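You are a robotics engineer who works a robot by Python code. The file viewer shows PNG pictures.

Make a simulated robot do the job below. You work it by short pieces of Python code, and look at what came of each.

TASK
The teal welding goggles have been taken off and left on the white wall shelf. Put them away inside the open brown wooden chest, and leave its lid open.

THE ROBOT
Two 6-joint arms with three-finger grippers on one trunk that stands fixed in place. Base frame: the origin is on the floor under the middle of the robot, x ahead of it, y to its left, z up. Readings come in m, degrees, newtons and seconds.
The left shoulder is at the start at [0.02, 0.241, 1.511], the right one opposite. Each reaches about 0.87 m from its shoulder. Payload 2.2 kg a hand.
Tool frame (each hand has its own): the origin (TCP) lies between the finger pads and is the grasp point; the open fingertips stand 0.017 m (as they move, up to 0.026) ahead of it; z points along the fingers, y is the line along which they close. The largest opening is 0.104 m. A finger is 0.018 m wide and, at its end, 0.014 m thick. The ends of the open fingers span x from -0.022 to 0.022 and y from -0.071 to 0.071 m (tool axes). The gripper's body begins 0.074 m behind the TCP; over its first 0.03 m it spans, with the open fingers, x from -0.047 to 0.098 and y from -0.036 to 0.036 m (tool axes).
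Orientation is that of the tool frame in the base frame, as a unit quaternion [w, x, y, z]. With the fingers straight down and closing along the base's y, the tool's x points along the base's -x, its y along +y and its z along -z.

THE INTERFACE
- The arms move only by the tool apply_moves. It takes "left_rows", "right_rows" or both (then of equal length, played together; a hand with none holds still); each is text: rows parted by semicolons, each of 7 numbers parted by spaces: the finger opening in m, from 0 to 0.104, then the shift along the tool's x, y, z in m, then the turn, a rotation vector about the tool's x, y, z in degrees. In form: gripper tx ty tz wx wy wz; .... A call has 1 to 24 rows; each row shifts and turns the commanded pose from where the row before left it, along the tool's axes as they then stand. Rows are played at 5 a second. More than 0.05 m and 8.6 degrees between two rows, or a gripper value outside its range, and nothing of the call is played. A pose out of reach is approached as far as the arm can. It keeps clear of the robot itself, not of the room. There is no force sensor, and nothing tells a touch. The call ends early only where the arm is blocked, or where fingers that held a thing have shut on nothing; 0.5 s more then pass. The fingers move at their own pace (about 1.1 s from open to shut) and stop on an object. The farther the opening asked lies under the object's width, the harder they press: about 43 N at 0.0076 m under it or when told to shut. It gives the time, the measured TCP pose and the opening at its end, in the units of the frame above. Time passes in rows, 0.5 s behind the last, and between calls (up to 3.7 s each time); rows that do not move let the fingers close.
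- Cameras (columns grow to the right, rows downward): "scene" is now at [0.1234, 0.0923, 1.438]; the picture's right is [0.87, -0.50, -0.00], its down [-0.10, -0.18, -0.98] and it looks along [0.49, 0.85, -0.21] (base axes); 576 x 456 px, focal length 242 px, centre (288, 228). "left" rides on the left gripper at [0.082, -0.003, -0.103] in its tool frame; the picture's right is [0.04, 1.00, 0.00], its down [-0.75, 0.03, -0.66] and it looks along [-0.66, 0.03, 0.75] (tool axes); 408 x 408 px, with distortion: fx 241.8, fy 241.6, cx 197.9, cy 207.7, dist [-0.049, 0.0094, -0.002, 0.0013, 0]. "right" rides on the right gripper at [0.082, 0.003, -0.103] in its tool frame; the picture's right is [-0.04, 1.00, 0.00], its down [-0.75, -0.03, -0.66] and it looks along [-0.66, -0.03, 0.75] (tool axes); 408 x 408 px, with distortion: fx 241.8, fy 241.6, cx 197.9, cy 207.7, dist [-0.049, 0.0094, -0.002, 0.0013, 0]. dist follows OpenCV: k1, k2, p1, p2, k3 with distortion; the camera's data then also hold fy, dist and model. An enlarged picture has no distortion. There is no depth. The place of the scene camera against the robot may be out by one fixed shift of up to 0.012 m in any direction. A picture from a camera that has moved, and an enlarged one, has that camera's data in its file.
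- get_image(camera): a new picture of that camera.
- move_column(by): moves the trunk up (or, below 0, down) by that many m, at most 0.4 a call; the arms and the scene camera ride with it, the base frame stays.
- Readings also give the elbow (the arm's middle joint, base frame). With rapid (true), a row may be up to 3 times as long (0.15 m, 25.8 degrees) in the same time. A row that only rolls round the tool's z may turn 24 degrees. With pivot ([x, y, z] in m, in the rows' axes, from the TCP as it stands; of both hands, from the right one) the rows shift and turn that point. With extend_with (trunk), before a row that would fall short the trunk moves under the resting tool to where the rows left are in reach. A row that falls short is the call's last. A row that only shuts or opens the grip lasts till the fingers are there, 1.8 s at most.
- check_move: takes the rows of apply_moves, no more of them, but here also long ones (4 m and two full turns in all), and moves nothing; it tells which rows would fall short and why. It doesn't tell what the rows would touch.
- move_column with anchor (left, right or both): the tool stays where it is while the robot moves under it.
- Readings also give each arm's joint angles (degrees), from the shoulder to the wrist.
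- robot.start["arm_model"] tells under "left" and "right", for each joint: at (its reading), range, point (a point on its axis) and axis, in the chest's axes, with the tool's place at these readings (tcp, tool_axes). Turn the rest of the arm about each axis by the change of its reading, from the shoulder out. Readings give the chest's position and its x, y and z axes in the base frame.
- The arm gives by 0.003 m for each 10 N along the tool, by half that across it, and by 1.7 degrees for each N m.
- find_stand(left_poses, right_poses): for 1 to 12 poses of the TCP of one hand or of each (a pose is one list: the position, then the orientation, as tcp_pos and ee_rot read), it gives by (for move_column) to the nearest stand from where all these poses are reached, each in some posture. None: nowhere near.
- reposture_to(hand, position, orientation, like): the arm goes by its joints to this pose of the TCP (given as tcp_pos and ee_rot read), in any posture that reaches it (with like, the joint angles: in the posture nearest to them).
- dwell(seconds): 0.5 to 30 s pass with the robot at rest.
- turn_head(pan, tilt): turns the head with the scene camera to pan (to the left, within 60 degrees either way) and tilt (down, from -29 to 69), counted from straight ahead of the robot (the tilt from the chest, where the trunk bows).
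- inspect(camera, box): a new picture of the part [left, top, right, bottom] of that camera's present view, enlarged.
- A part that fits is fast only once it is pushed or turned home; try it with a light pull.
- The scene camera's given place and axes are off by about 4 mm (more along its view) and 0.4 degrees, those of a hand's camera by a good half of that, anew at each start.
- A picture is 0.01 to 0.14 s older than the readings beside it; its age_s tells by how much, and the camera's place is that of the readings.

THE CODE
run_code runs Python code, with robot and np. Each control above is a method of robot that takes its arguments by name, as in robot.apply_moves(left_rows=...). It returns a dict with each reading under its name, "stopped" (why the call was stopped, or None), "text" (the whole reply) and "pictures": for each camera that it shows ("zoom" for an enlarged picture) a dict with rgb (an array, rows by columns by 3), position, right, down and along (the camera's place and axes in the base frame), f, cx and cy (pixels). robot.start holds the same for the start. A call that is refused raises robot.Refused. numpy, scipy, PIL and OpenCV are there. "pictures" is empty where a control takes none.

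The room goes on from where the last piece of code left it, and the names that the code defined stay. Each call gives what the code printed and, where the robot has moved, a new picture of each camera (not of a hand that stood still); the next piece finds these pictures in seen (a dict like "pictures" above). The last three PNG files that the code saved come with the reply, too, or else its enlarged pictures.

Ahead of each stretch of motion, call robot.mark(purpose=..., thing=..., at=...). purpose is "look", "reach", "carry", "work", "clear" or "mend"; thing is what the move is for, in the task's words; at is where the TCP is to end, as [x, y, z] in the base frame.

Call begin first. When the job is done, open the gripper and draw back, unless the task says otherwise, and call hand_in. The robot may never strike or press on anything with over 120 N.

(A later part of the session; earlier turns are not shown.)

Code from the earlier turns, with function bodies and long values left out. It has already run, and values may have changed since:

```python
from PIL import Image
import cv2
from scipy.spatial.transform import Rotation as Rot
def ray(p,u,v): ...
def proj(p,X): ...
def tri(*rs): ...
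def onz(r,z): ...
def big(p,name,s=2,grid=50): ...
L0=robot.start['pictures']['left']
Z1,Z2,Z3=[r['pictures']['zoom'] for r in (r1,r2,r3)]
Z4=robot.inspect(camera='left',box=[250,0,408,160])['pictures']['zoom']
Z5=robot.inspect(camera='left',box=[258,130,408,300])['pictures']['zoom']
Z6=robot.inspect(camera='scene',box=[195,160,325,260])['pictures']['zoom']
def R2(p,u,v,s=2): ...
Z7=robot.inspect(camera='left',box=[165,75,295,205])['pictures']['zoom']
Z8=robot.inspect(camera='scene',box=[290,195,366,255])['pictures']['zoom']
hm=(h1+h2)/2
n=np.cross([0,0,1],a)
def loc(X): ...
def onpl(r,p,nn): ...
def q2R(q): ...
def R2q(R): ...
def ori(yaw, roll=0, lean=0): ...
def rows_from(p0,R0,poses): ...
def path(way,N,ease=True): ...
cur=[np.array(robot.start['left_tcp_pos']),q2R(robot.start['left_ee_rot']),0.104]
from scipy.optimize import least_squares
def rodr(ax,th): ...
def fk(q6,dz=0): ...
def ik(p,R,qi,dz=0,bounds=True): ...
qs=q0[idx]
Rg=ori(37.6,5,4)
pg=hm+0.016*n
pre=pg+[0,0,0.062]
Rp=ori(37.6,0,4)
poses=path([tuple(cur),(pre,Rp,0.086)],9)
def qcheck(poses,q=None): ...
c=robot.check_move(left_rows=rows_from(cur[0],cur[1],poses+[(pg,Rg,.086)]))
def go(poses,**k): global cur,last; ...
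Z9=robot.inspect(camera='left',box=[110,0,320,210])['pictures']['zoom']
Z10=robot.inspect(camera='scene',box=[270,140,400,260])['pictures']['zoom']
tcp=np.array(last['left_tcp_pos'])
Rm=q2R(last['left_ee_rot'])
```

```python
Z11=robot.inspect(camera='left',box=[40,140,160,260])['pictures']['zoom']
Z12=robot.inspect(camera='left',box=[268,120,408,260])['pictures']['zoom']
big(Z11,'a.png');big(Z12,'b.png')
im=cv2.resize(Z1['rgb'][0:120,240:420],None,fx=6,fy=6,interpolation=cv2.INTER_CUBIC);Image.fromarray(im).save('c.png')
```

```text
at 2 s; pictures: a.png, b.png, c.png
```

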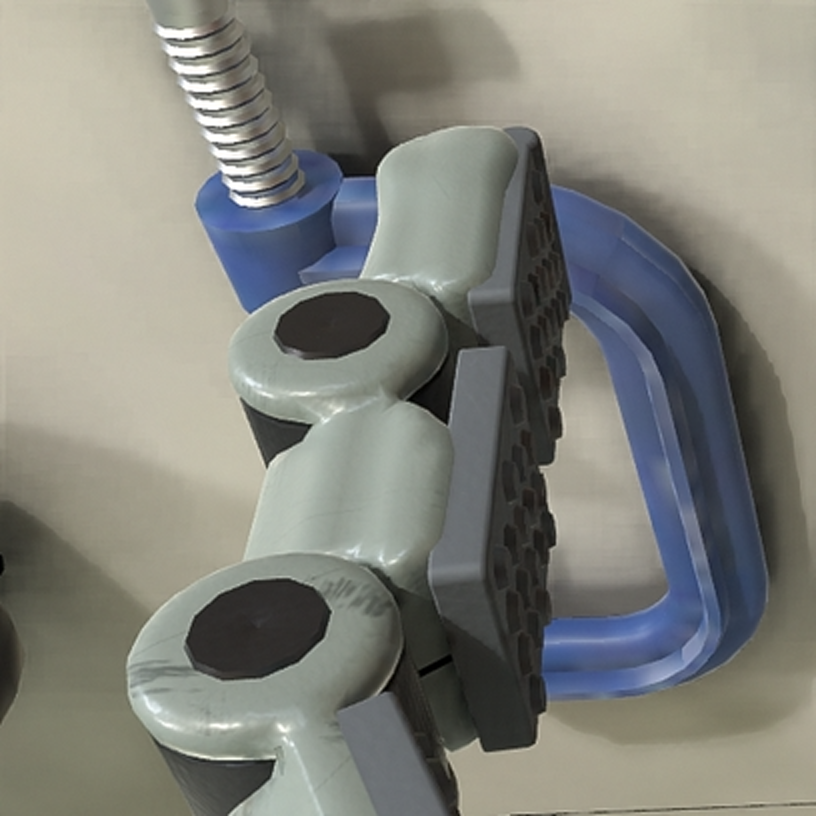

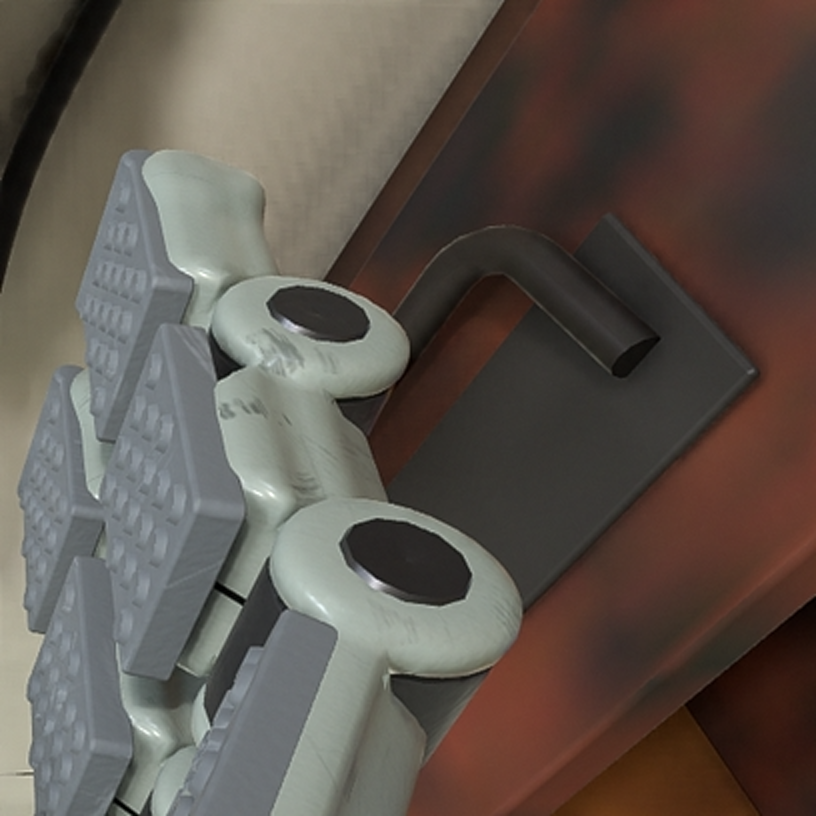

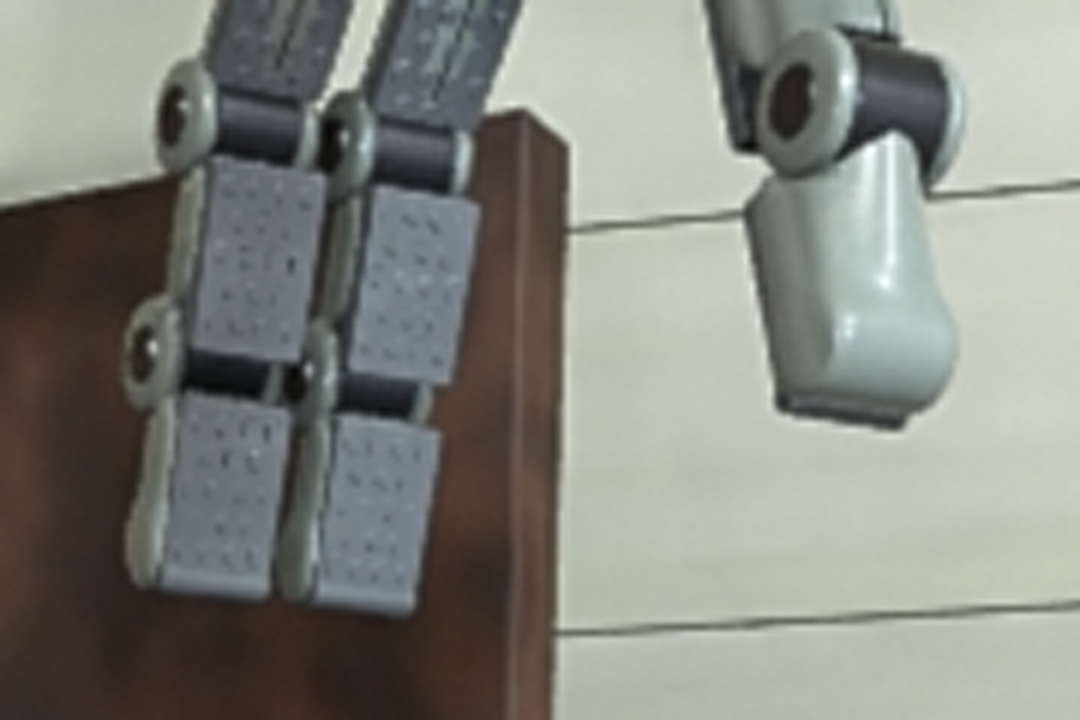

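```python
T0=(np.array(robot.start['left_tcp_pos']),q2R(robot.start['left_ee_rot']));T1=(tcp,Rm)
def c6(u,v): return ray(Z1,240+(u+.5)/6-.5,(v+.5)/6-.5)
S=lambda r:('s',r,None);H0=lambda r:('h',r,T0);H1=lambda r:('h',r,T1)
obs=dict(
 hn=[S(R2(Z8,907,311)),H0(R2(Z7,127,503)),H1(R2(Z9,230,315))],
 hf=[S(R2(Z8,987,222)),H0(R2(Z7,324,738)),H1(R2(Z9,246,677))],
 vent=[S(R2(Z8,527,452)),H0(R2(Z7,178,225)),H1(R2(Z9,482,45))],
 vent2=[S(R2(Z8,490,630)),H0(R2(Z7,198,172)),H1(R2(Z9,491,31))],
 rim=[H0(R2(Z7,398,558)),H1(R2(Z9,448,553))],
 cb=[S(R2(Z6,582,721)),H0(R2(Z4,262,200))],
 ct=[S(R2(Z6,567,256)),H0(R2(Z4,480,270))],
 ha1=[S(R2(Z6,770,374)),H0(R2(Z4,438,648)),H1(R2(Z12,637,357))],
 pl=[S(R2(Z6,744,323)),H0(R2(Z4,474,630)),H1(R2(Z12,754,373))],
 pl2=[S(R2(Z6,747,463)),H0(R2(Z4,404,571)),H1(R2(Z12,609,216))],
 ha2=[S(R2(Z6,885,352)),H0(R2(Z5,476,190))],
 td1=[S(R2(Z10,845,225)),H1(R2(Z11,332,325))],
 tm1=[S(R2(Z10,827,104)),H1(R2(Z11,258,628))],
 fd1=[S(R2(Z10,413,234)),H1(R2(Z12,319,313))],
 fm1=[S(R2(Z10,434,119)),H1(R2(Z12,408,561))],
 td0=[S(c6(790,102)),H0(R2(L0,135,386))],
 fd0=[S(c6(143,350)),H0(R2(Z5,476,235))],
 fm0=[S(c6(172,113)),H0(R2(Z5,528,447))],
 tip0=[S(c6(165,588)),H0(R2(Z5,328,94))],
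)
names=list(obs)
def corr(o,x):
    k,(p,d),T=o
    if k=='s': return p+x[0:3],Rot.from_rotvec(x[3:6]).apply(d)
    return p+T[1].apply(x[6:9]),Rot.from_rotvec(T[1].apply(x[9:12])).apply(d)
def tool(T,X): return T[1].inv().apply(X-T[0])
def res(x):
    r=[x[0:3]/.008,x[3:6]/np.radians(.4),x[6:9]/.002,x[9:12]/np.radians(.25)]
    P=dict(zip(names,x[12:].reshape(-1,3)))
    for k in names:
        for o in obs[k]:
            p,d=corr(o,x);r.append(np.cross(P[k]-p,d)/.0007)
    for T,A,B in [(T1,'td1','fd1'),(T1,'tm1','fm1'),(T0,'td0','fd0')]:
        u,v=tool(T,P[A]),tool(T,P[B]);r.append([(u[1]+v[1])/.002,(u[2]-v[2])/.001])
    r.append([(tool(T0,P['tip0'])[2]-.017)/.001,(tool(T0,P['tip0'])[0]-.022)/.001])
    return np.concatenate(r)
x0=np.r_[np.zeros(12),np.concatenate([tri(*[o[1] for o in obs[k]])[0] for k in names])]
sol=least_squares(res,x0);xs=sol.x
print(sol.cost,xs[:3],np.degrees(xs[3:6]),xs[6:9],np.degrees(xs[9:12]))
P=dict(zip(names,xs[12:].reshape(-1,3)))
for k in names: print(k,P[k],loc(P[k]) if k[-1] not in '01' else tool(T0 if k[-1]=='0' else T1,P[k]))
```

```text
7.308216254069788 [-0.0046 -0.0114 -0.0101] [ 0.0292  0.2396 -0.0454] [-0.001  -0.0012  0.001 ] [ 0.2948 -0.2217  0.1165]
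hn [0.4613 0.4316 1.3499] [-0.0328 -0.0085  1.3499]
hf [0.5237 0.48   1.3512] [ 0.0462 -0.0082  1.3512]
vent [0.4066 0.4411 1.3351] [-0.0703  0.0324  1.3351]
vent2 [0.4041 0.4446 1.3113] [-0.0702  0.0367  1.3113]
rim [0.4668 0.4905 1.3591] [0.0075 0.0348 1.3591]
cb [0.328  0.5698 1.2862] [-0.0539  0.1823  1.2862]
ct [0.327  0.5688 1.403 ] [-0.0553  0.1822  1.403 ]
ha1 [0.4064 0.6125 1.3667] [-0.03    0.1535  0.0638]
pl [0.3969 0.6098 1.3812] [0.025  0.172  1.3812]
pl2 [0.3972 0.6102 1.3422] [0.0255 0.172  1.3422]
ha2 [0.465  0.6469 1.367 ] [0.1016 0.1598 1.367 ]
td1 [0.4987 0.4208 1.4385] [ 0.0092 -0.0548 -0.0104]
tm1 [0.493  0.4242 1.4682] [ 0.0096 -0.0487 -0.0402]
fd1 [0.4208 0.5005 1.4372] [ 0.0221  0.0558 -0.0103]
fm1 [0.4227 0.4944 1.4669] [ 0.0223  0.0498 -0.0401]
td0 [0.3705 0.3852 1.553 ] [ 0.0096 -0.0628 -0.0149]
fd0 [0.3571 0.5109 1.5535] [ 0.023   0.0629 -0.0154]
fm0 [0.3569 0.5015 1.582 ] [ 0.0232  0.0535 -0.044 ]
tip0 [0.3592 0.5092 1.5215] [0.021  0.0612 0.0166]
at 2 s; pictures: none, as the robot has not moved
```

```python
hm=(P['hn']+P['hf'])/2
pg=hm+0.0175*n;pg[2]=1.345
Rg=ori(37.7,5,3)
poses=path([tuple(cur),(pg+[-.001,0,.04],ori(37.7,3,3.5),.086),(pg,Rg,.086)],7)
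qcheck(poses)
poses.append((pg,Rg,0.046))
c=robot.check_move(left_rows=rows_from(cur[0],cur[1],poses));print(c['text'])
if 'fall short' not in c['text']:
    robot.mark(purpose='reach',thing='teal welding goggles',at=[float(x) for x in pg])
    go(poses)
    big(robot.inspect(camera='scene',box=[275,165,395,265])['pictures']['zoom'],'a.png')
```

```text
[0.4746 0.4706 1.4199] [-26.1 144.3  89.9 141.1 -61.3  39.1] 0.0
[0.4775 0.4701 1.4082] [-28.  144.9  89.7 141.1 -60.2  39.4] 0.0
[0.48   0.4697 1.3943] [-30.1 145.6  89.5 141.  -59.   39.9] 0.0
[0.481  0.4697 1.3795] [-32.1 146.   89.6 140.6 -57.7  40.5] 0.0
[0.4815 0.4697 1.3654] [-33.9 146.2  89.7 140.2 -56.4  41. ] 0.0
[0.4817 0.4697 1.3534] [-35.4 146.4  89.8 139.8 -55.3  41.5] 0.0
[0.4818 0.4697 1.345 ] [-36.6 146.6  89.8 139.6 -54.5  41.8] 0.0
every row is in reach
time: 6.0
left_tcp_pos: [0.4814, 0.4704, 1.3453]
left_ee_rot: [0.01, -0.325, 0.944, 0.047]
left_opening: 0.0544
left_joint angles: [-36.1, 146.2, 0.0, 89.9, 139.4, -54.9, 41.9]
left_elbow: [0.2125, 0.4335, 1.7224]
right_tcp_pos: [0.515, -0.2413, 1.117]
right_ee_rot: [0.0, 0.0, 1.0, 0.001]
right_opening: 0.104
right_joint angles: [29.2, 0.0, 0.0, 85.4, 0.0, -114.5, 0.0]
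right_elbow: [0.2173, -0.243, 1.2241]
left joints allow a turn about the tool's z of: [210.0, -130.0]
trunk travel left (down, up): [-0.703, 0.039]
chest position: [-0.0001, 0.0012, 1.5108]
chest axes: [[1.0, 0.0, -0.0009], [0.0, 1.0, -0.0002], [0.0009, 0.0002, 1.0]]
head pan, tilt: [60.2, 12.1]
stopped None err [-0.0004  0.0007  0.0003] [ 0.2636  0.1786 -0.1632]
at 6 s; pictures: scene, left, a.png
```

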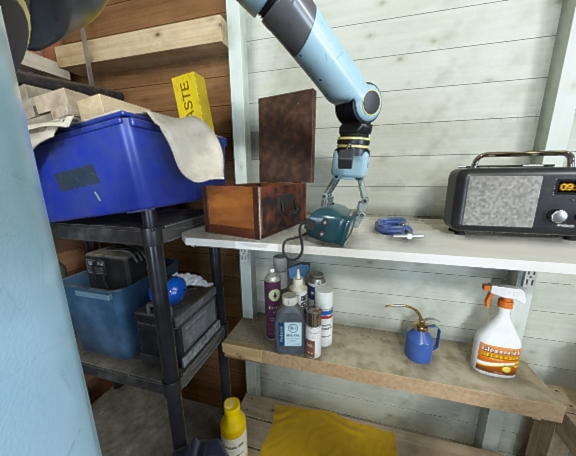

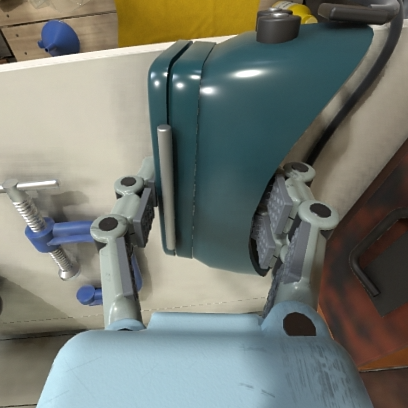

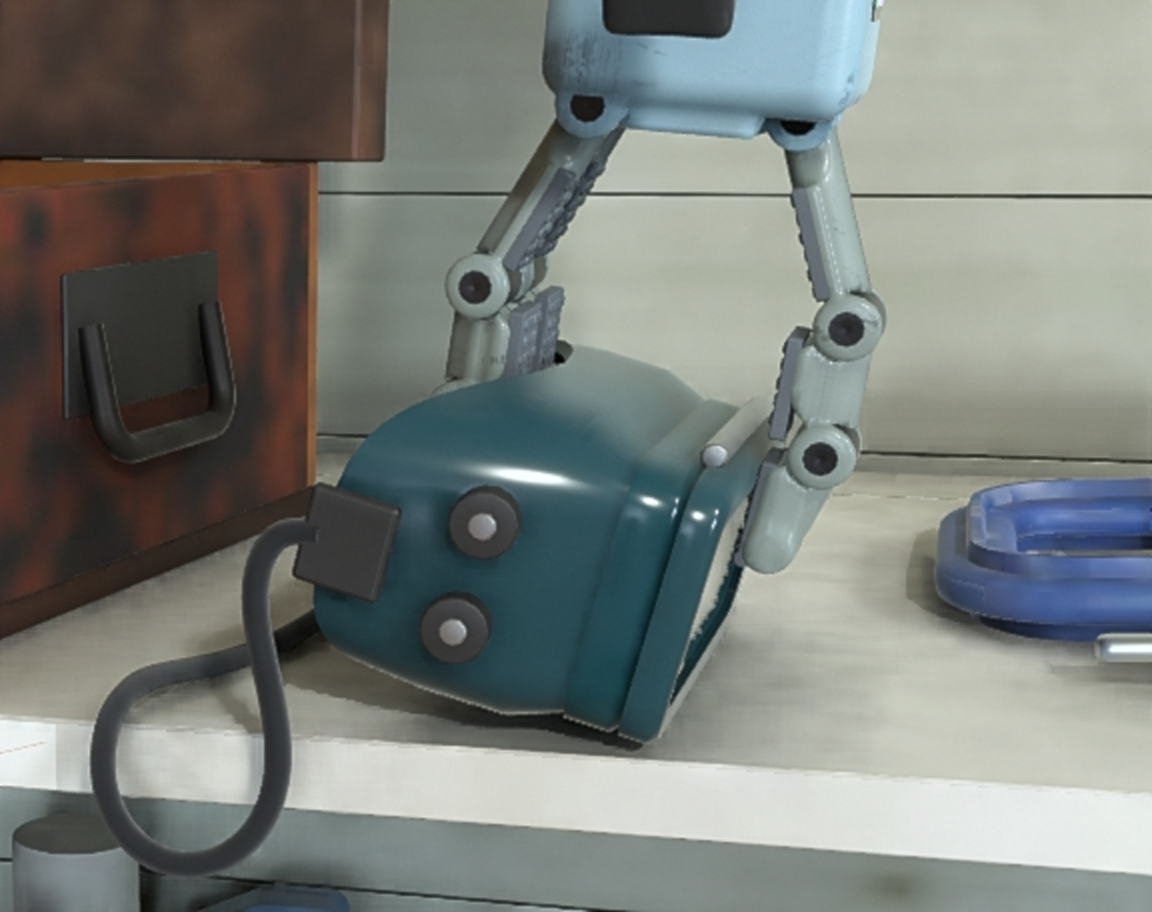

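```python
CS=lambda r:corr(('s',r,None),xs)
CH=lambda r,T:corr(('h',r,T),xs)
zr=1.403;zs=1.287
ifr=onz(CH(R2(Z4,548,308),T0),zr);ibr=onz(CH(R2(Z5,612,447),T0),zr)
ca=(ibr-ifr)/np.linalg.norm(ibr-ifr);cn=np.cross([0,0,1],ca)
def cl(X): return np.array([(X-ifr)@ca,(X-ifr)@cn,X[2]])
def cw(u,v,z): return np.r_[(ifr+u*ca+v*cn)[:2],z]
print(ifr,ibr,cl(ibr),np.degrees(np.arctan2(ca[1],ca[0])))
for uv in [(93,650),(582,721),(987,553)]: print(cl(onz(CS(R2(Z6,*uv)),zs)))
print('grasp in chest frame',cl(pg))
g=0.046
poses=path([tuple(cur),(pg+[-.003,.004,.06],ori(37.7,2,3),g),(pg+[-.018,.018,.15],ori(35,0,4),g),(pg+[-.04,.05,.225],ori(33,0,5),g)],13)
qcheck(poses);print(cl(poses[-1][0]))
c=robot.check_move(left_rows=rows_from(cur[0],cur[1],poses));print(c['text'])
if 'fall short' not in c['text']:
    robot.mark(purpose='carry',thing='teal welding goggles',at=[float(x) for x in cw(.115,.068,1.36)])
    go(poses)
    Z13=robot.inspect(camera='scene',box=[220,60,420,260])['pictures']['zoom'];big(Z13,'a.png')
```

```text
[0.332  0.5832 1.403 ] [0.5302 0.7014 1.403 ] [0.2307 0.     1.403 ] 30.802337441850472
[-0.0156  0.1602  1.287 ]
[-0.0129 -0.0112  1.287 ]
[ 0.2451 -0.0032  1.287 ]
grasp in chest frame [ 0.0705 -0.1742  1.345 ]
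[0.4816 0.4701 1.3562] [-35.1 146.3  89.6 140.  -55.7  41.2] 0.0
[0.481  0.4709 1.3708] [-33.3 146.   89.3 140.5 -57.3  40.4] 0.0
[0.48   0.4722 1.3883] [-31.2 145.5  88.9 141.2 -59.2  39.4] 0.0
[0.4786 0.4739 1.408 ] [-28.9 145.1  88.2 141.8 -61.4  38.3] 0.0
[0.4762 0.4762 1.4292] [-26.5 144.9  87.5 142.2 -63.8  36.9] 0.0
[0.4726 0.4793 1.4514] [-24.  144.7  86.6 142.5 -66.4  35.4] 0.0
[0.4683 0.4831 1.4736] [-21.7 144.4  85.6 142.7 -69.1  33.8] 0.0
[0.4638 0.4876 1.4948] [-19.5 144.2  84.2 143.  -71.8  32.2] 0.0
[0.4592 0.4934 1.5145] [-17.9 144.1  82.6 143.1 -74.5  30.6] 0.0
[0.4542 0.5004 1.5324] [-16.4 144.   80.9 143.  -77.1  29. ] 0.0
[0.4494 0.5077 1.5478] [-15.3 143.7  79.1 142.8 -79.4  27.5] 0.0
[0.4452 0.5143 1.5605] [-14.4 143.5  77.5 142.6 -81.3  26.1] 0.0
[0.4418 0.5197 1.57  ] [-13.8 143.4  76.2 142.4 -82.8  25. ] 0.0
[ 0.0617 -0.1108  1.57  ]
every row is in reach
time: 9.1
left_tcp_pos: [0.4427, 0.5202, 1.5727]
left_ee_rot: [0.041, -0.284, 0.958, 0.013]
left_opening: 0.0544
left_joint angles: [-13.6, 143.4, 0.0, 76.0, 142.4, -83.3, 25.0]
left_elbow: [0.1138, 0.4428, 1.7694]
right_tcp_pos: [0.5151, -0.2412, 1.117]
right_ee_rot: [0.0, 0.0, 1.0, 0.001]
right_opening: 0.104
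right_joint angles: [29.2, 0.0, 0.0, 85.4, 0.0, -114.5, 0.0]
right_elbow: [0.2173, -0.243, 1.2241]
left joints allow a turn about the tool's z of: [190.0, -140.0]
trunk travel left (down, up): [-0.703, 0.039]
chest position: [0.0, 0.0014, 1.5108]
chest axes: [[1.0, 0.0, -0.001], [0.0, 1.0, -0.0003], [0.001, 0.0003, 1.0]]
head pan, tilt: [60.2, 12.1]
stopped None err [0.0009 0.0005 0.0027] [-0.095   0.0713 -0.0209]
at 9 s; pictures: scene, left, a.png
```

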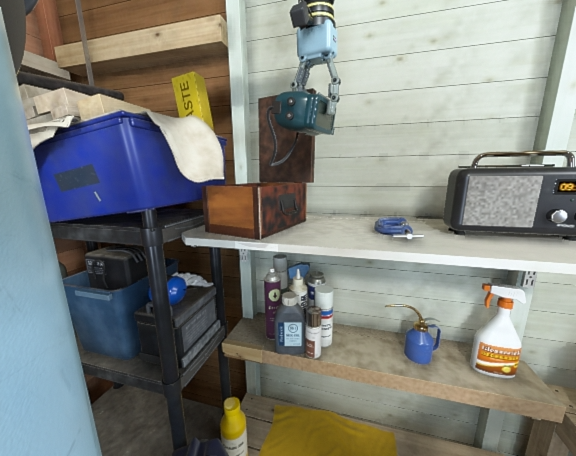

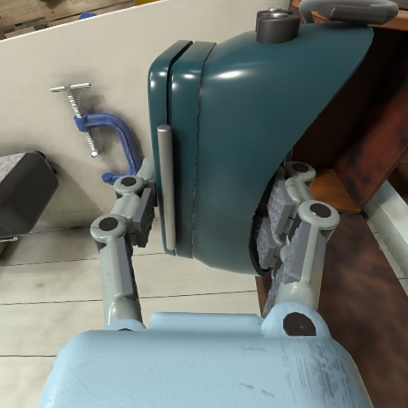

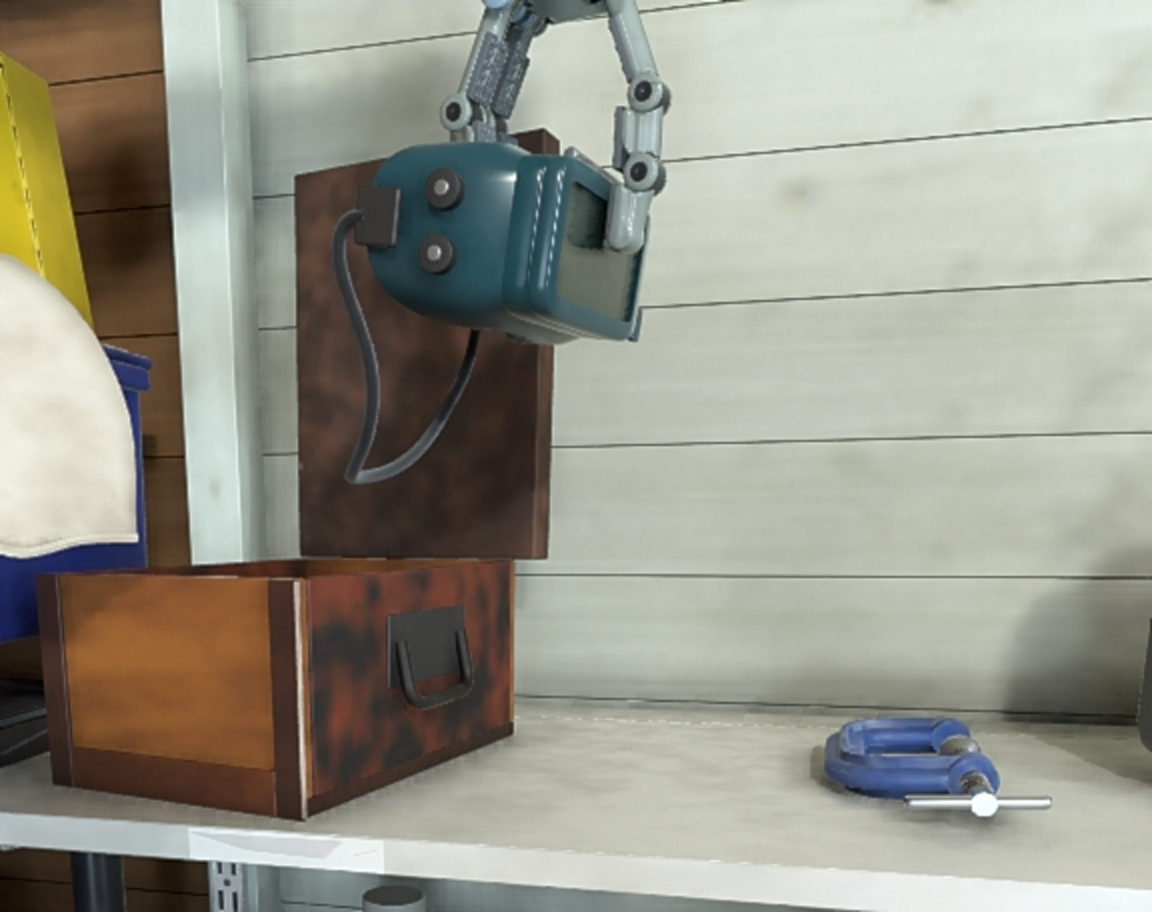

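```python
T2=(np.array(last['left_tcp_pos']),q2R(last['left_ee_rot']));L2=seen['left']
t=cl(T2[0]);print(t)
for du in (-.06,-.03,0):
    print('strap low',cl(onpl(CS(R2(Z13,350,480)),T2[0]+du*ca,ca))-t)
print('strap bend',cl(onpl(CS(R2(Z13,334,245)),T2[0]-.075*ca,ca))-t)
X,e=tri(CS(R2(Z13,441,187)),CH(ray(L2,277,11),T2));print('vent',cl(X)-t,e)
print('lens corner',cl(onpl(CS(R2(Z13,572,170)),T2[0]-.055*ca,ca))-t,cl(onpl(CS(R2(Z13,552,312)),T2[0]-.055*ca,ca))-t,cl(onpl(CS(R2(Z13,638,340)),T2[0]+.055*ca,ca))-t)
Z14=robot.inspect(camera='left',box=[248,60,408,260])['pictures']['zoom'];big(Z14,'a.png')
im=cv2.resize(L2['rgb'],None,fx=2,fy=2,interpolation=cv2.INTER_CUBIC)
for z,col in((zr,(0,255,0)),(1.30,(255,255,0))):
    cs=[cw(0,0,z),cw(.23,0,z),cw(.23,.149,z),cw(0,.149,z)]
    for i in range(4):
        pts=proj(L2,np.linspace(cs[i],cs[(i+1)%4],20))*2
        cv2.polylines(im,[pts.astype(np.int32)],False,col,1)
Image.fromarray(im).save('b.png')
big(robot.inspect(camera='scene',box=[20,0,330,260])['pictures']['zoom'],'c.png')
```

```text
[ 0.0628 -0.1108  1.5727]
strap low [-0.06    0.0797 -0.1237]
strap low [-0.03    0.0994 -0.1222]
strap low [-0.      0.1191 -0.1208]
strap bend [-0.075   0.0757 -0.026 ]
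vent [-0.0803  0.0192 -0.0123] [0.0008046462606148432, 0.0008046462606148656]
lens corner [-0.055  -0.0256 -0.0061] [-0.055  -0.0181 -0.0587] [ 0.055  -0.0171 -0.0548]
at 10 s; pictures: a.png, b.png, c.png
```

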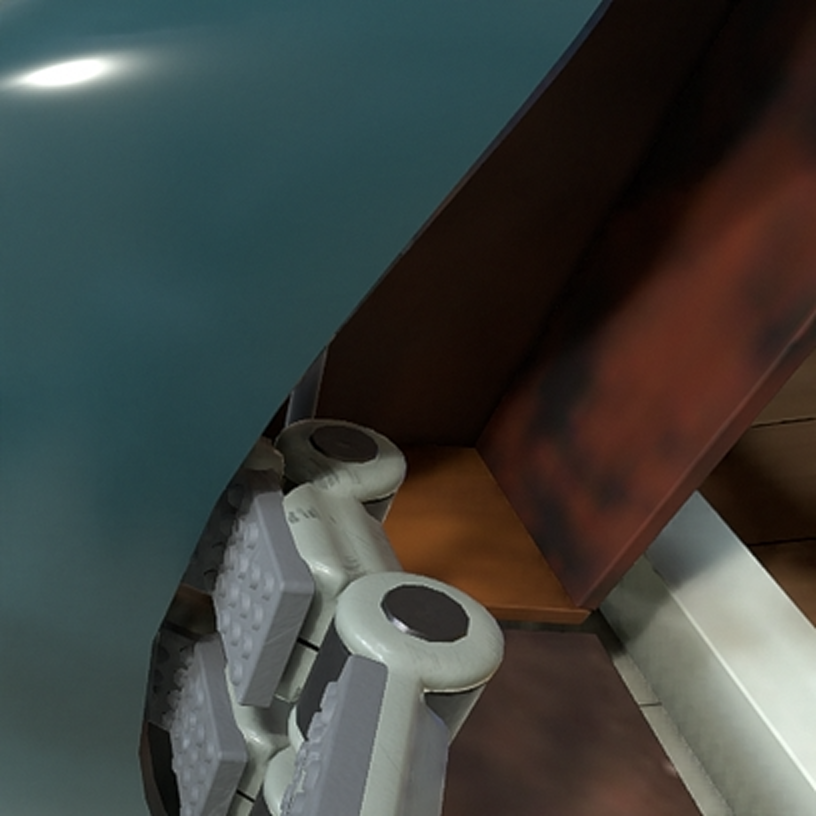

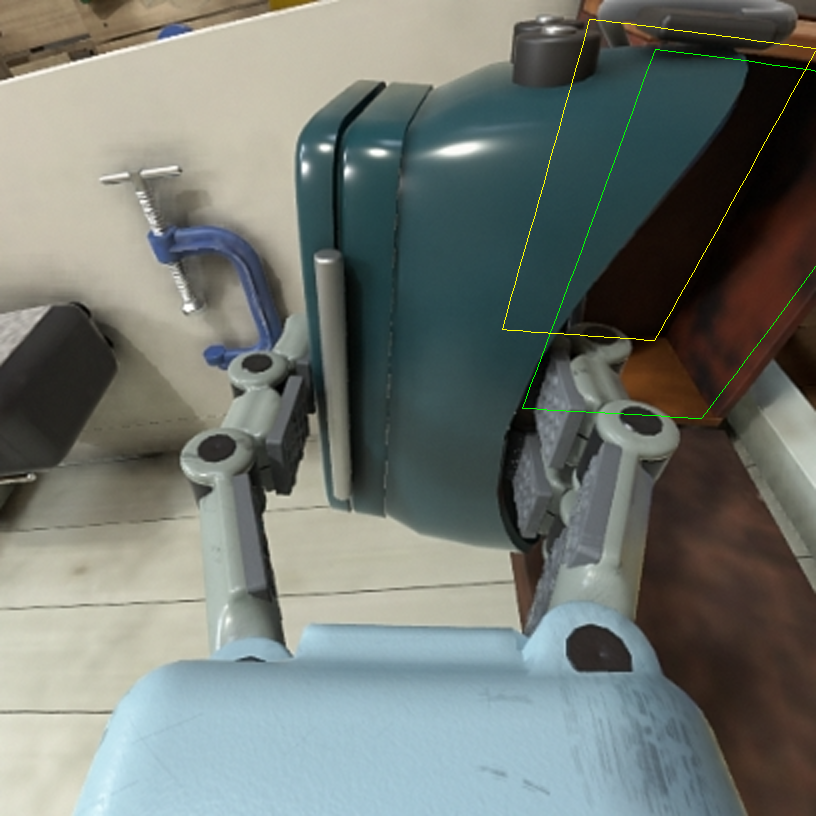

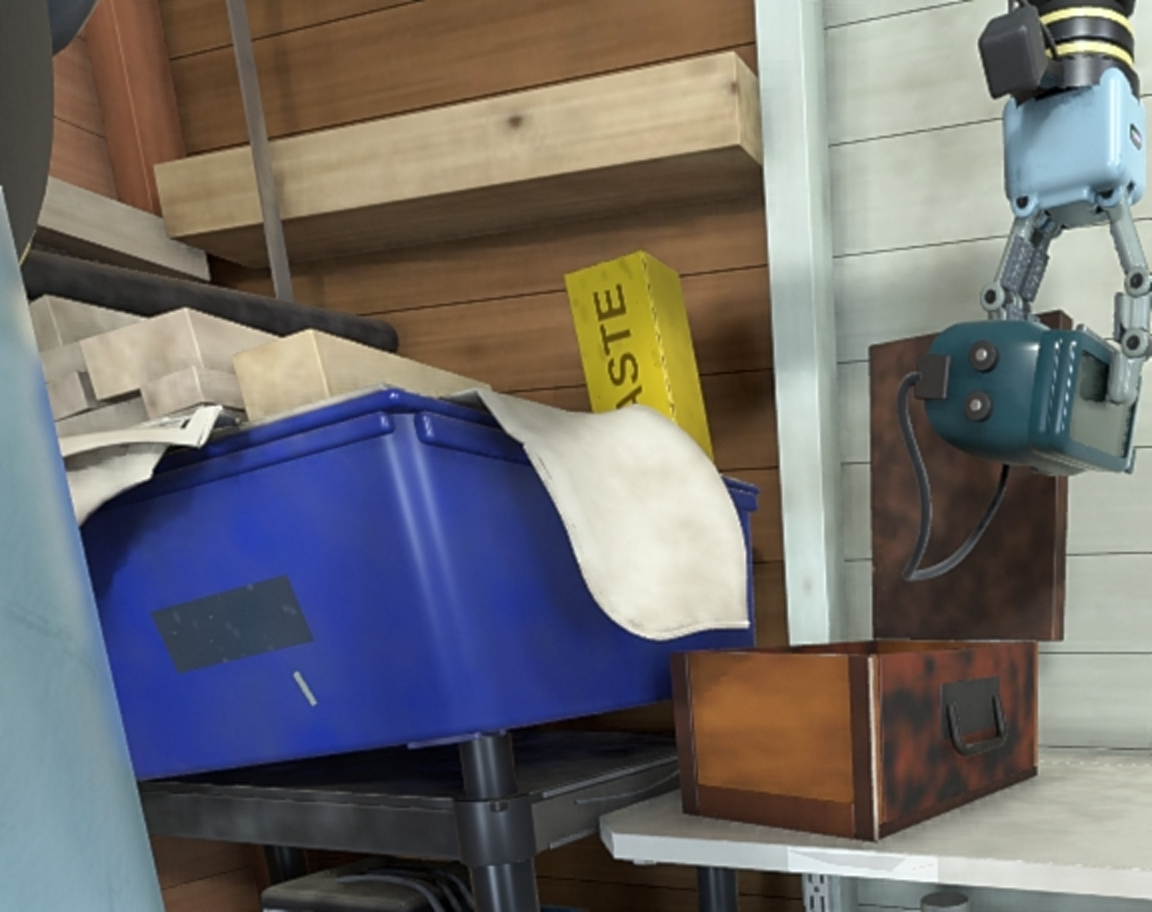

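```python
ibl=onz(CH(R2(Z14,578,607),T2),zr);print('inner back left',cl(ibl),cl(onz(CH(R2(Z14,815,315),T2),zr)))
r=CH(R2(Z14,474,448),T2);print('floor',tri(r,(ibl,np.array([0,0,1.]))))
Z15=robot.inspect(camera='scene',box=[40,190,300,456])['pictures']['zoom'];big(Z15,'a.png')
```

```text
inner back left [0.2293 0.1555 1.403 ] [0.1    0.1551 1.403 ]
floor (array([0.4499, 0.8341, 1.2969]), [0.0005557493328464866, 0.0005557493328464198])
at 10 s; pictures: a.png
```

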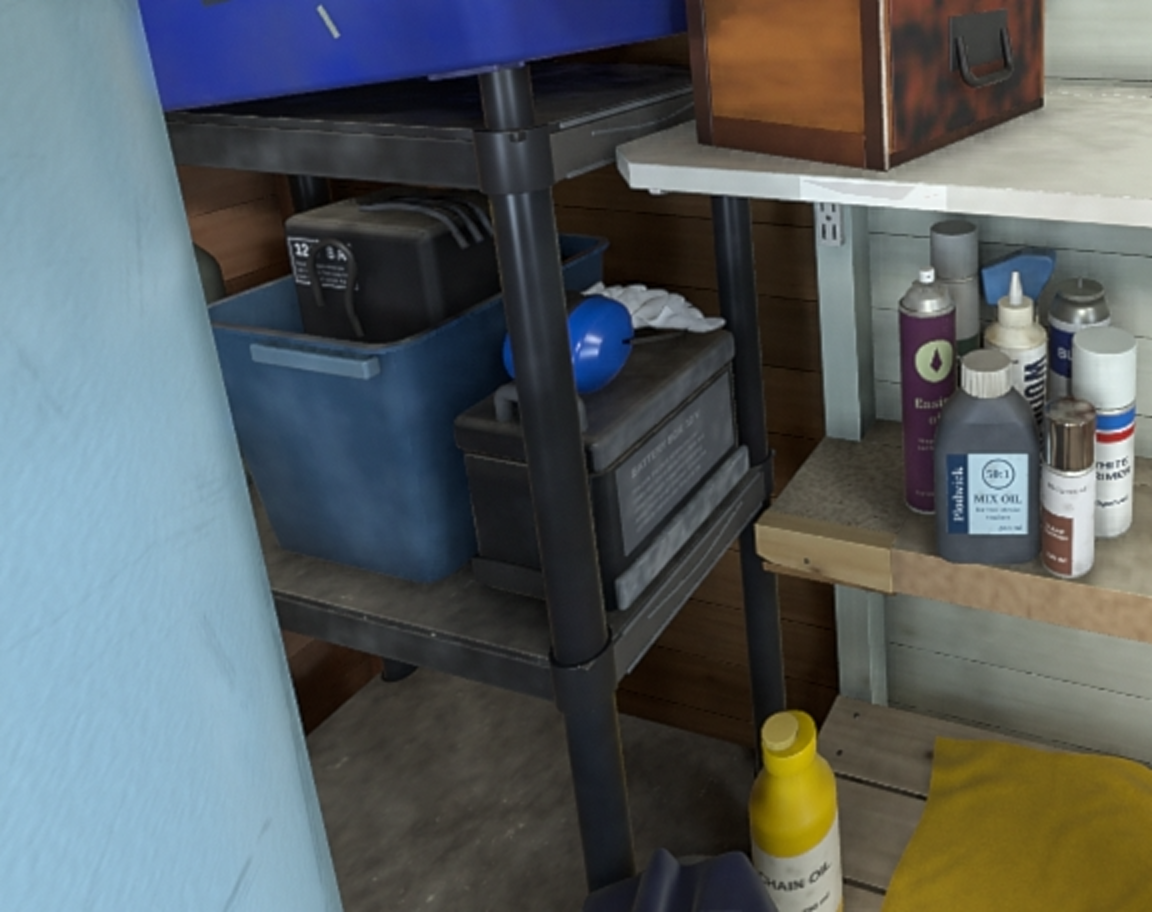

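```python
way=[tuple(cur),(cw(.098,-.035,1.565),ori(31.5,0,5),g),(cw(.114,.015,1.535),ori(30.8,0,4),g),(cw(.116,.038,1.497),ori(30.8,0,3),g),(cw(.116,.066,1.472),ori(30.8,1,3),g)]
poses=path(way,15)
qcheck(poses)
c=robot.check_move(left_rows=rows_from(cur[0],cur[1],poses+[(cw(.116,.07,1.356),ori(30.8,3,3),g)]));print(c['text'])
if 'fall short' not in c['text']:
    robot.mark(purpose='carry',thing='teal welding goggles',at=[float(x) for x in cw(.116,.07,1.356)])
    go(poses)
    Z16=robot.inspect(camera='scene',box=[185,110,345,250])['pictures']['zoom'];big(Z16,'a.png')
    big(robot.get_image(camera='left')['pictures']['left'],'b.png')
```

```text
[0.4414 0.5293 1.5699] [-14.2 142.5  74.8 141.8 -83.4  23.8] 0.0
[0.4408 0.5415 1.5697] [-14.7 141.5  73.  141.1 -84.2  22.2] 0.0
[0.4397 0.5556 1.5691] [-15.3 140.4  70.8 140.3 -85.   20.4] 0.0
[0.4382 0.5712 1.5681] [-16.  139.1  68.4 139.5 -85.9  18.2] 0.0
[0.4362 0.5876 1.5667] [-16.9 137.9  65.7 138.7 -86.8  15.8] 0.0
[0.434  0.6043 1.5649] [-17.9 136.7  62.9 138.1 -87.6  13.3] 0.0
[0.431  0.6217 1.5593] [-19.2 135.4  60.  137.5 -88.3  10.7] 0.0
[0.4271 0.6385 1.5491] [-20.3 133.7  58.  136.6 -88.5   8.5] 0.0
[0.423  0.6525 1.5371] [-21.2 132.   56.8 135.6 -88.2   6.8] 0.0
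[0.4192 0.662  1.5234] [-21.6 130.4  56.8 134.5 -87.6   6.1] 0.0
[0.4155 0.6692 1.5076] [-21.8 128.6  57.5 133.1 -86.7   6. ] 0.0
[0.4113 0.677  1.4947] [-21.9 127.1  57.8 131.9 -86.    5.7] 0.0
[0.4065 0.6853 1.485 ] [-21.7 125.6  58.  130.2 -85.5   5.4] 0.0
[0.4018 0.693  1.4774] [-21.6 124.4  58.  128.8 -85.2   5. ] 0.0
[0.3979 0.6993 1.472 ] [-21.4 123.4  57.9 127.8 -85.    4.5] 0.0
every row is in reach
time: 13.1
left_tcp_pos: [0.3982, 0.7004, 1.4736]
left_ee_rot: [0.024, -0.266, 0.963, 0.016]
left_opening: 0.0544
left_joint angles: [-20.8, 123.3, 0.0, 57.9, 127.2, -85.3, 4.5]
left_elbow: [0.1166, 0.5267, 1.6755]
right_tcp_pos: [0.5151, -0.2412, 1.117]
right_ee_rot: [0.0, 0.0, 1.0, 0.001]
right_opening: 0.104
right_joint angles: [29.2, 0.0, 0.0, 85.4, 0.0, -114.5, 0.0]
right_elbow: [0.2173, -0.243, 1.2241]
left joints allow a turn about the tool's z of: [170.0, -160.0]
trunk travel left (down, up): [-0.703, 0.039]
chest position: [0.0, 0.0013, 1.5108]
chest axes: [[1.0, 0.0, -0.001], [0.0, 1.0, -0.0003], [0.001, 0.0003, 1.0]]
head pan, tilt: [60.2, 12.1]
stopped None err [0.0003 0.0011 0.0016] [-0.0397 -0.14   -0.0564]
at 13 s; pictures: scene, left, a.png, b.png
```

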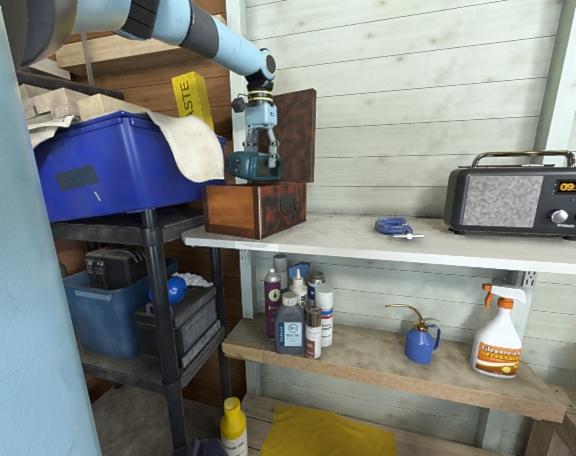

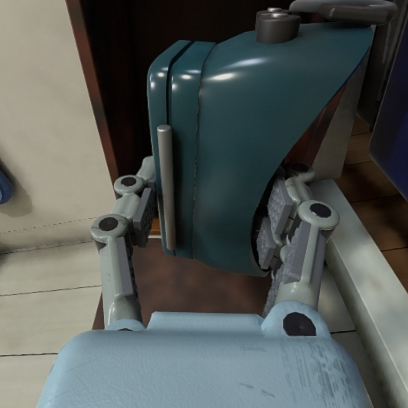

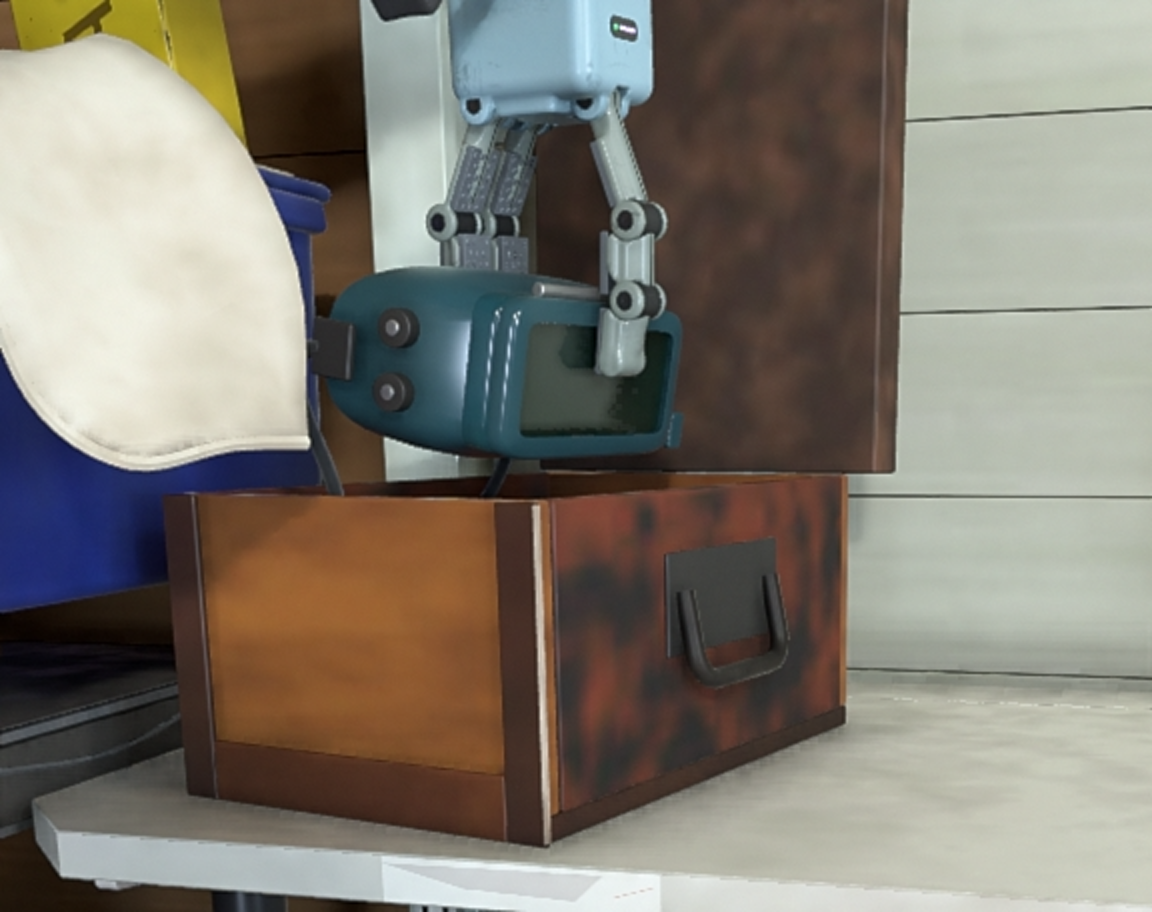

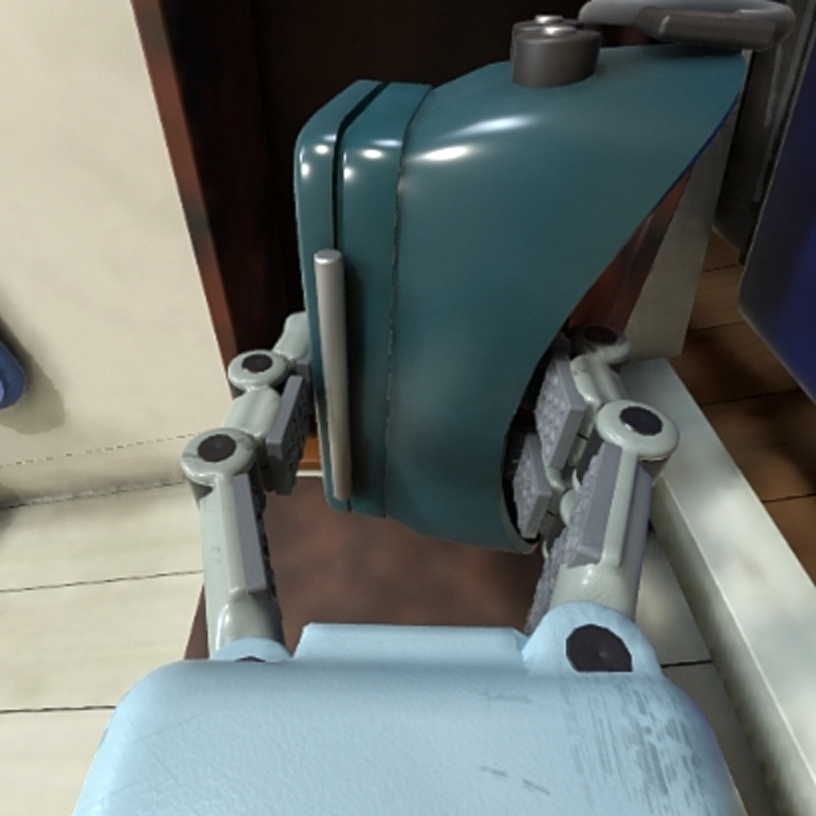

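```python
T3=(np.array(last['left_tcp_pos']),q2R(last['left_ee_rot']));L3=seen['left'];S3=seen['scene']
rh=CH(R2(L3,740,308),T3)
for uv in [(312,240),(308,440)]:
    rs=CS(R2(Z16,*uv));X=onpl(rh,rs[0],np.cross(rs[1],[0,0,1]));print('bin far corner',X,cl(X))
zb=X[2]
print('bin edge',onz(CH(R2(L3,815,30),T3),zb),'shelf end',onz(CH(R2(L3,682,352),T3),zs),onz(CH(R2(L3,738,110),T3),zs))
Z17=robot.inspect(camera='scene',box=[20,0,330,260])['pictures']['zoom'];big(Z17,'a.png')
for uv in [(670,698),(450,738),(140,778)]: print('bottom',onz(CS(R2(Z17,*uv)),zb))
Z1b=robot.inspect(camera='scene',box=[190,80,400,290])['pictures']['zoom']
d=np.abs(Z1b['rgb'].astype(int)-Z1['rgb']).clip(0,85).astype(np.uint8)*3
Image.fromarray(cv2.resize(d,None,fx=2,fy=2)).save('b.png')
print('right rim',[cl(onz(CH(R2(L3,*uv),T3),zr)) for uv in [(131,0),(148,0),(222,345),(234,345)]],cl(T3[0]))
```

```text
bin far corner [0.3369 0.8481 1.3838] [0.1399 0.225  1.3838]
bin far corner [0.3387 0.8817 1.3519] [0.1586 0.253  1.3519]
bin edge [0.2553 0.7921 1.3519] shelf end [0.3882 0.9488 1.287 ] [0.2747 0.8344 1.287 ]
bottom [0.2742 0.9348 1.3519]
bottom [0.0975 0.7237 1.3519]
bottom [-0.0311  0.6395  1.3519]
right rim [array([ 0.0397, -0.0083,  1.403 ]), array([ 0.0396, -0.0037,  1.403 ]), array([ 0.1537, -0.0067,  1.403 ]), array([ 0.1536, -0.0015,  1.403 ])] [0.1168 0.0668 1.4736]
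at 13 s; pictures: a.png, b.png
```

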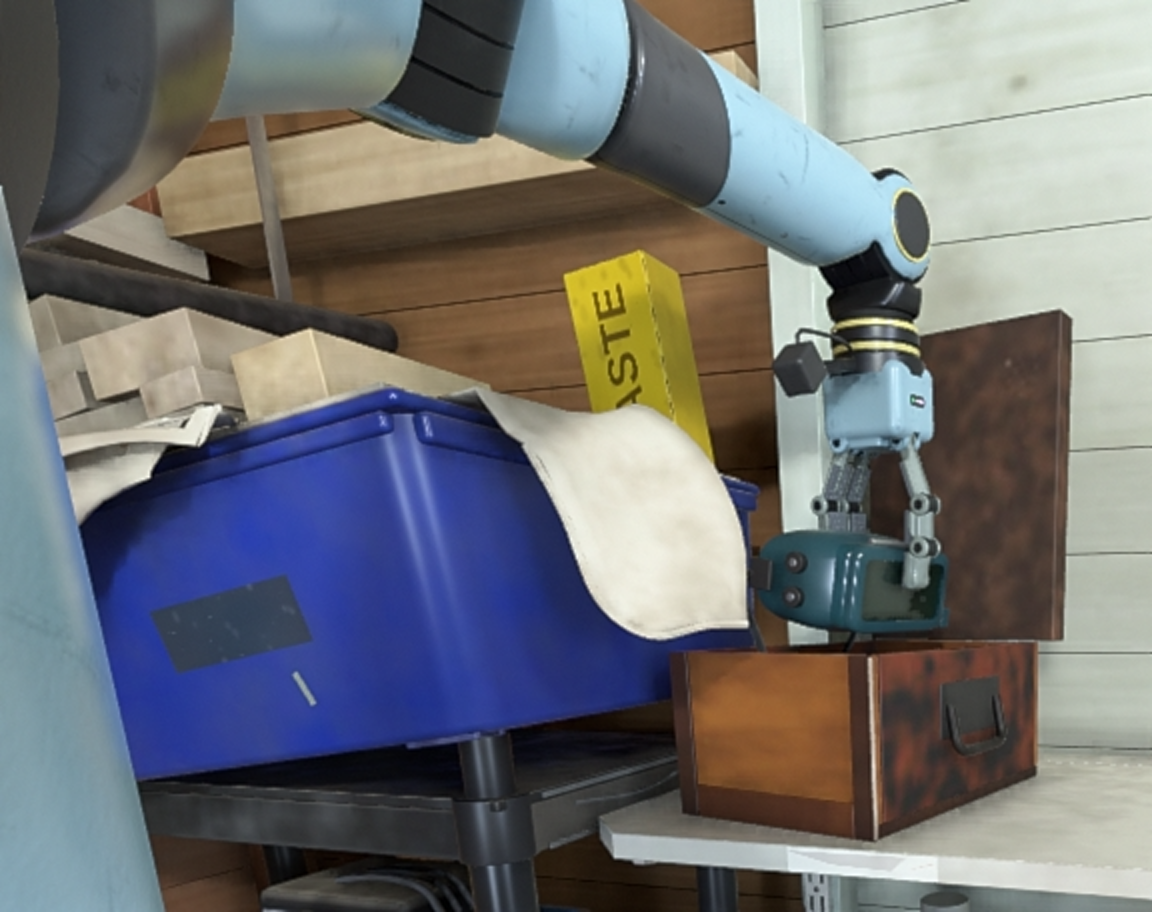

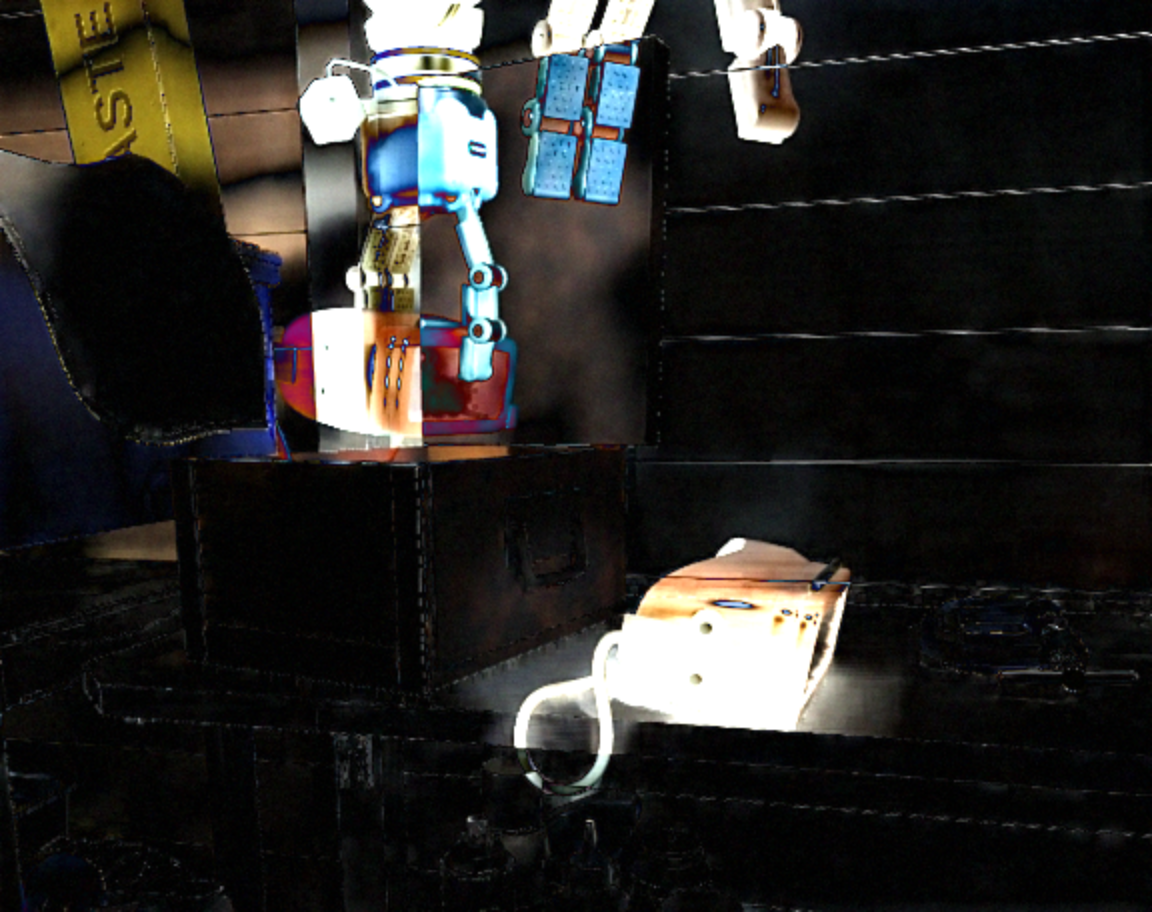

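```python
pp=cw(.117,.068,1.3555);Rpl=ori(30.8,3,2.5)
poses=path([tuple(cur),(pp,Rpl,g)],11)
q=qs
for p,R,_ in poses[::5]:
    q,e=ik(p,R,q);print(q,e,fk(q)[2][2])
robot.mark(purpose='carry',thing='teal welding goggles',at=[float(x) for x in pp])
go(poses)
big(robot.inspect(camera='scene',box=[20,0,330,260])['pictures']['zoom'],'a.png')
def bright(p,name):
    im=(255*(p['rgb']/255.)**0.55).astype(np.uint8);Image.fromarray(cv2.resize(im,None,fx=2,fy=2,interpolation=cv2.INTER_CUBIC)).save(name)
bright(robot.get_image(camera='left')['pictures']['left'],'b.png')
```

```text
[-21.446  122.9181  58.6439 127.1644 -84.3431   4.9959] 2.5645337664586172e-15 [0.1156 0.5301 1.6736]
[-23.2077 118.8724  63.8562 122.8914 -78.5162   8.2951] 5.298808331294636e-13 [0.1123 0.5426 1.6515]
[-27.3616 116.5596  66.4188 121.0802 -72.8402  10.0793] 1.0264688071813019e-14 [0.1166 0.549  1.6335]
time: 15.7
left_tcp_pos: [0.3985, 0.7012, 1.3568]
left_ee_rot: [0.015, -0.265, 0.964, 0.029]
left_opening: 0.0544
left_joint angles: [-26.3, 116.1, 0.0, 66.6, 120.5, -73.3, 9.9]
left_elbow: [0.1131, 0.5496, 1.6313]
right_tcp_pos: [0.515, -0.2412, 1.1171]
right_ee_rot: [0.0, 0.0, 1.0, 0.001]
right_opening: 0.104
right_joint angles: [29.2, 0.0, 0.0, 85.3, 0.0, -114.5, 0.0]
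right_elbow: [0.2173, -0.243, 1.2241]
left joints allow a turn about the tool's z of: [180.0, -160.0]
trunk travel left (down, up): [-0.703, 0.039]
chest position: [-0.0002, 0.0013, 1.5108]
chest axes: [[1.0, 0.0, -0.0009], [0.0, 1.0, -0.0003], [0.0009, 0.0003, 1.0]]
head pan, tilt: [60.2, 12.1]
stopped None err [ 0.0008 -0.0003  0.0013] [ 0.2551 -0.0429  0.1173]
at 16 s; pictures: scene, left, a.png, b.png
```

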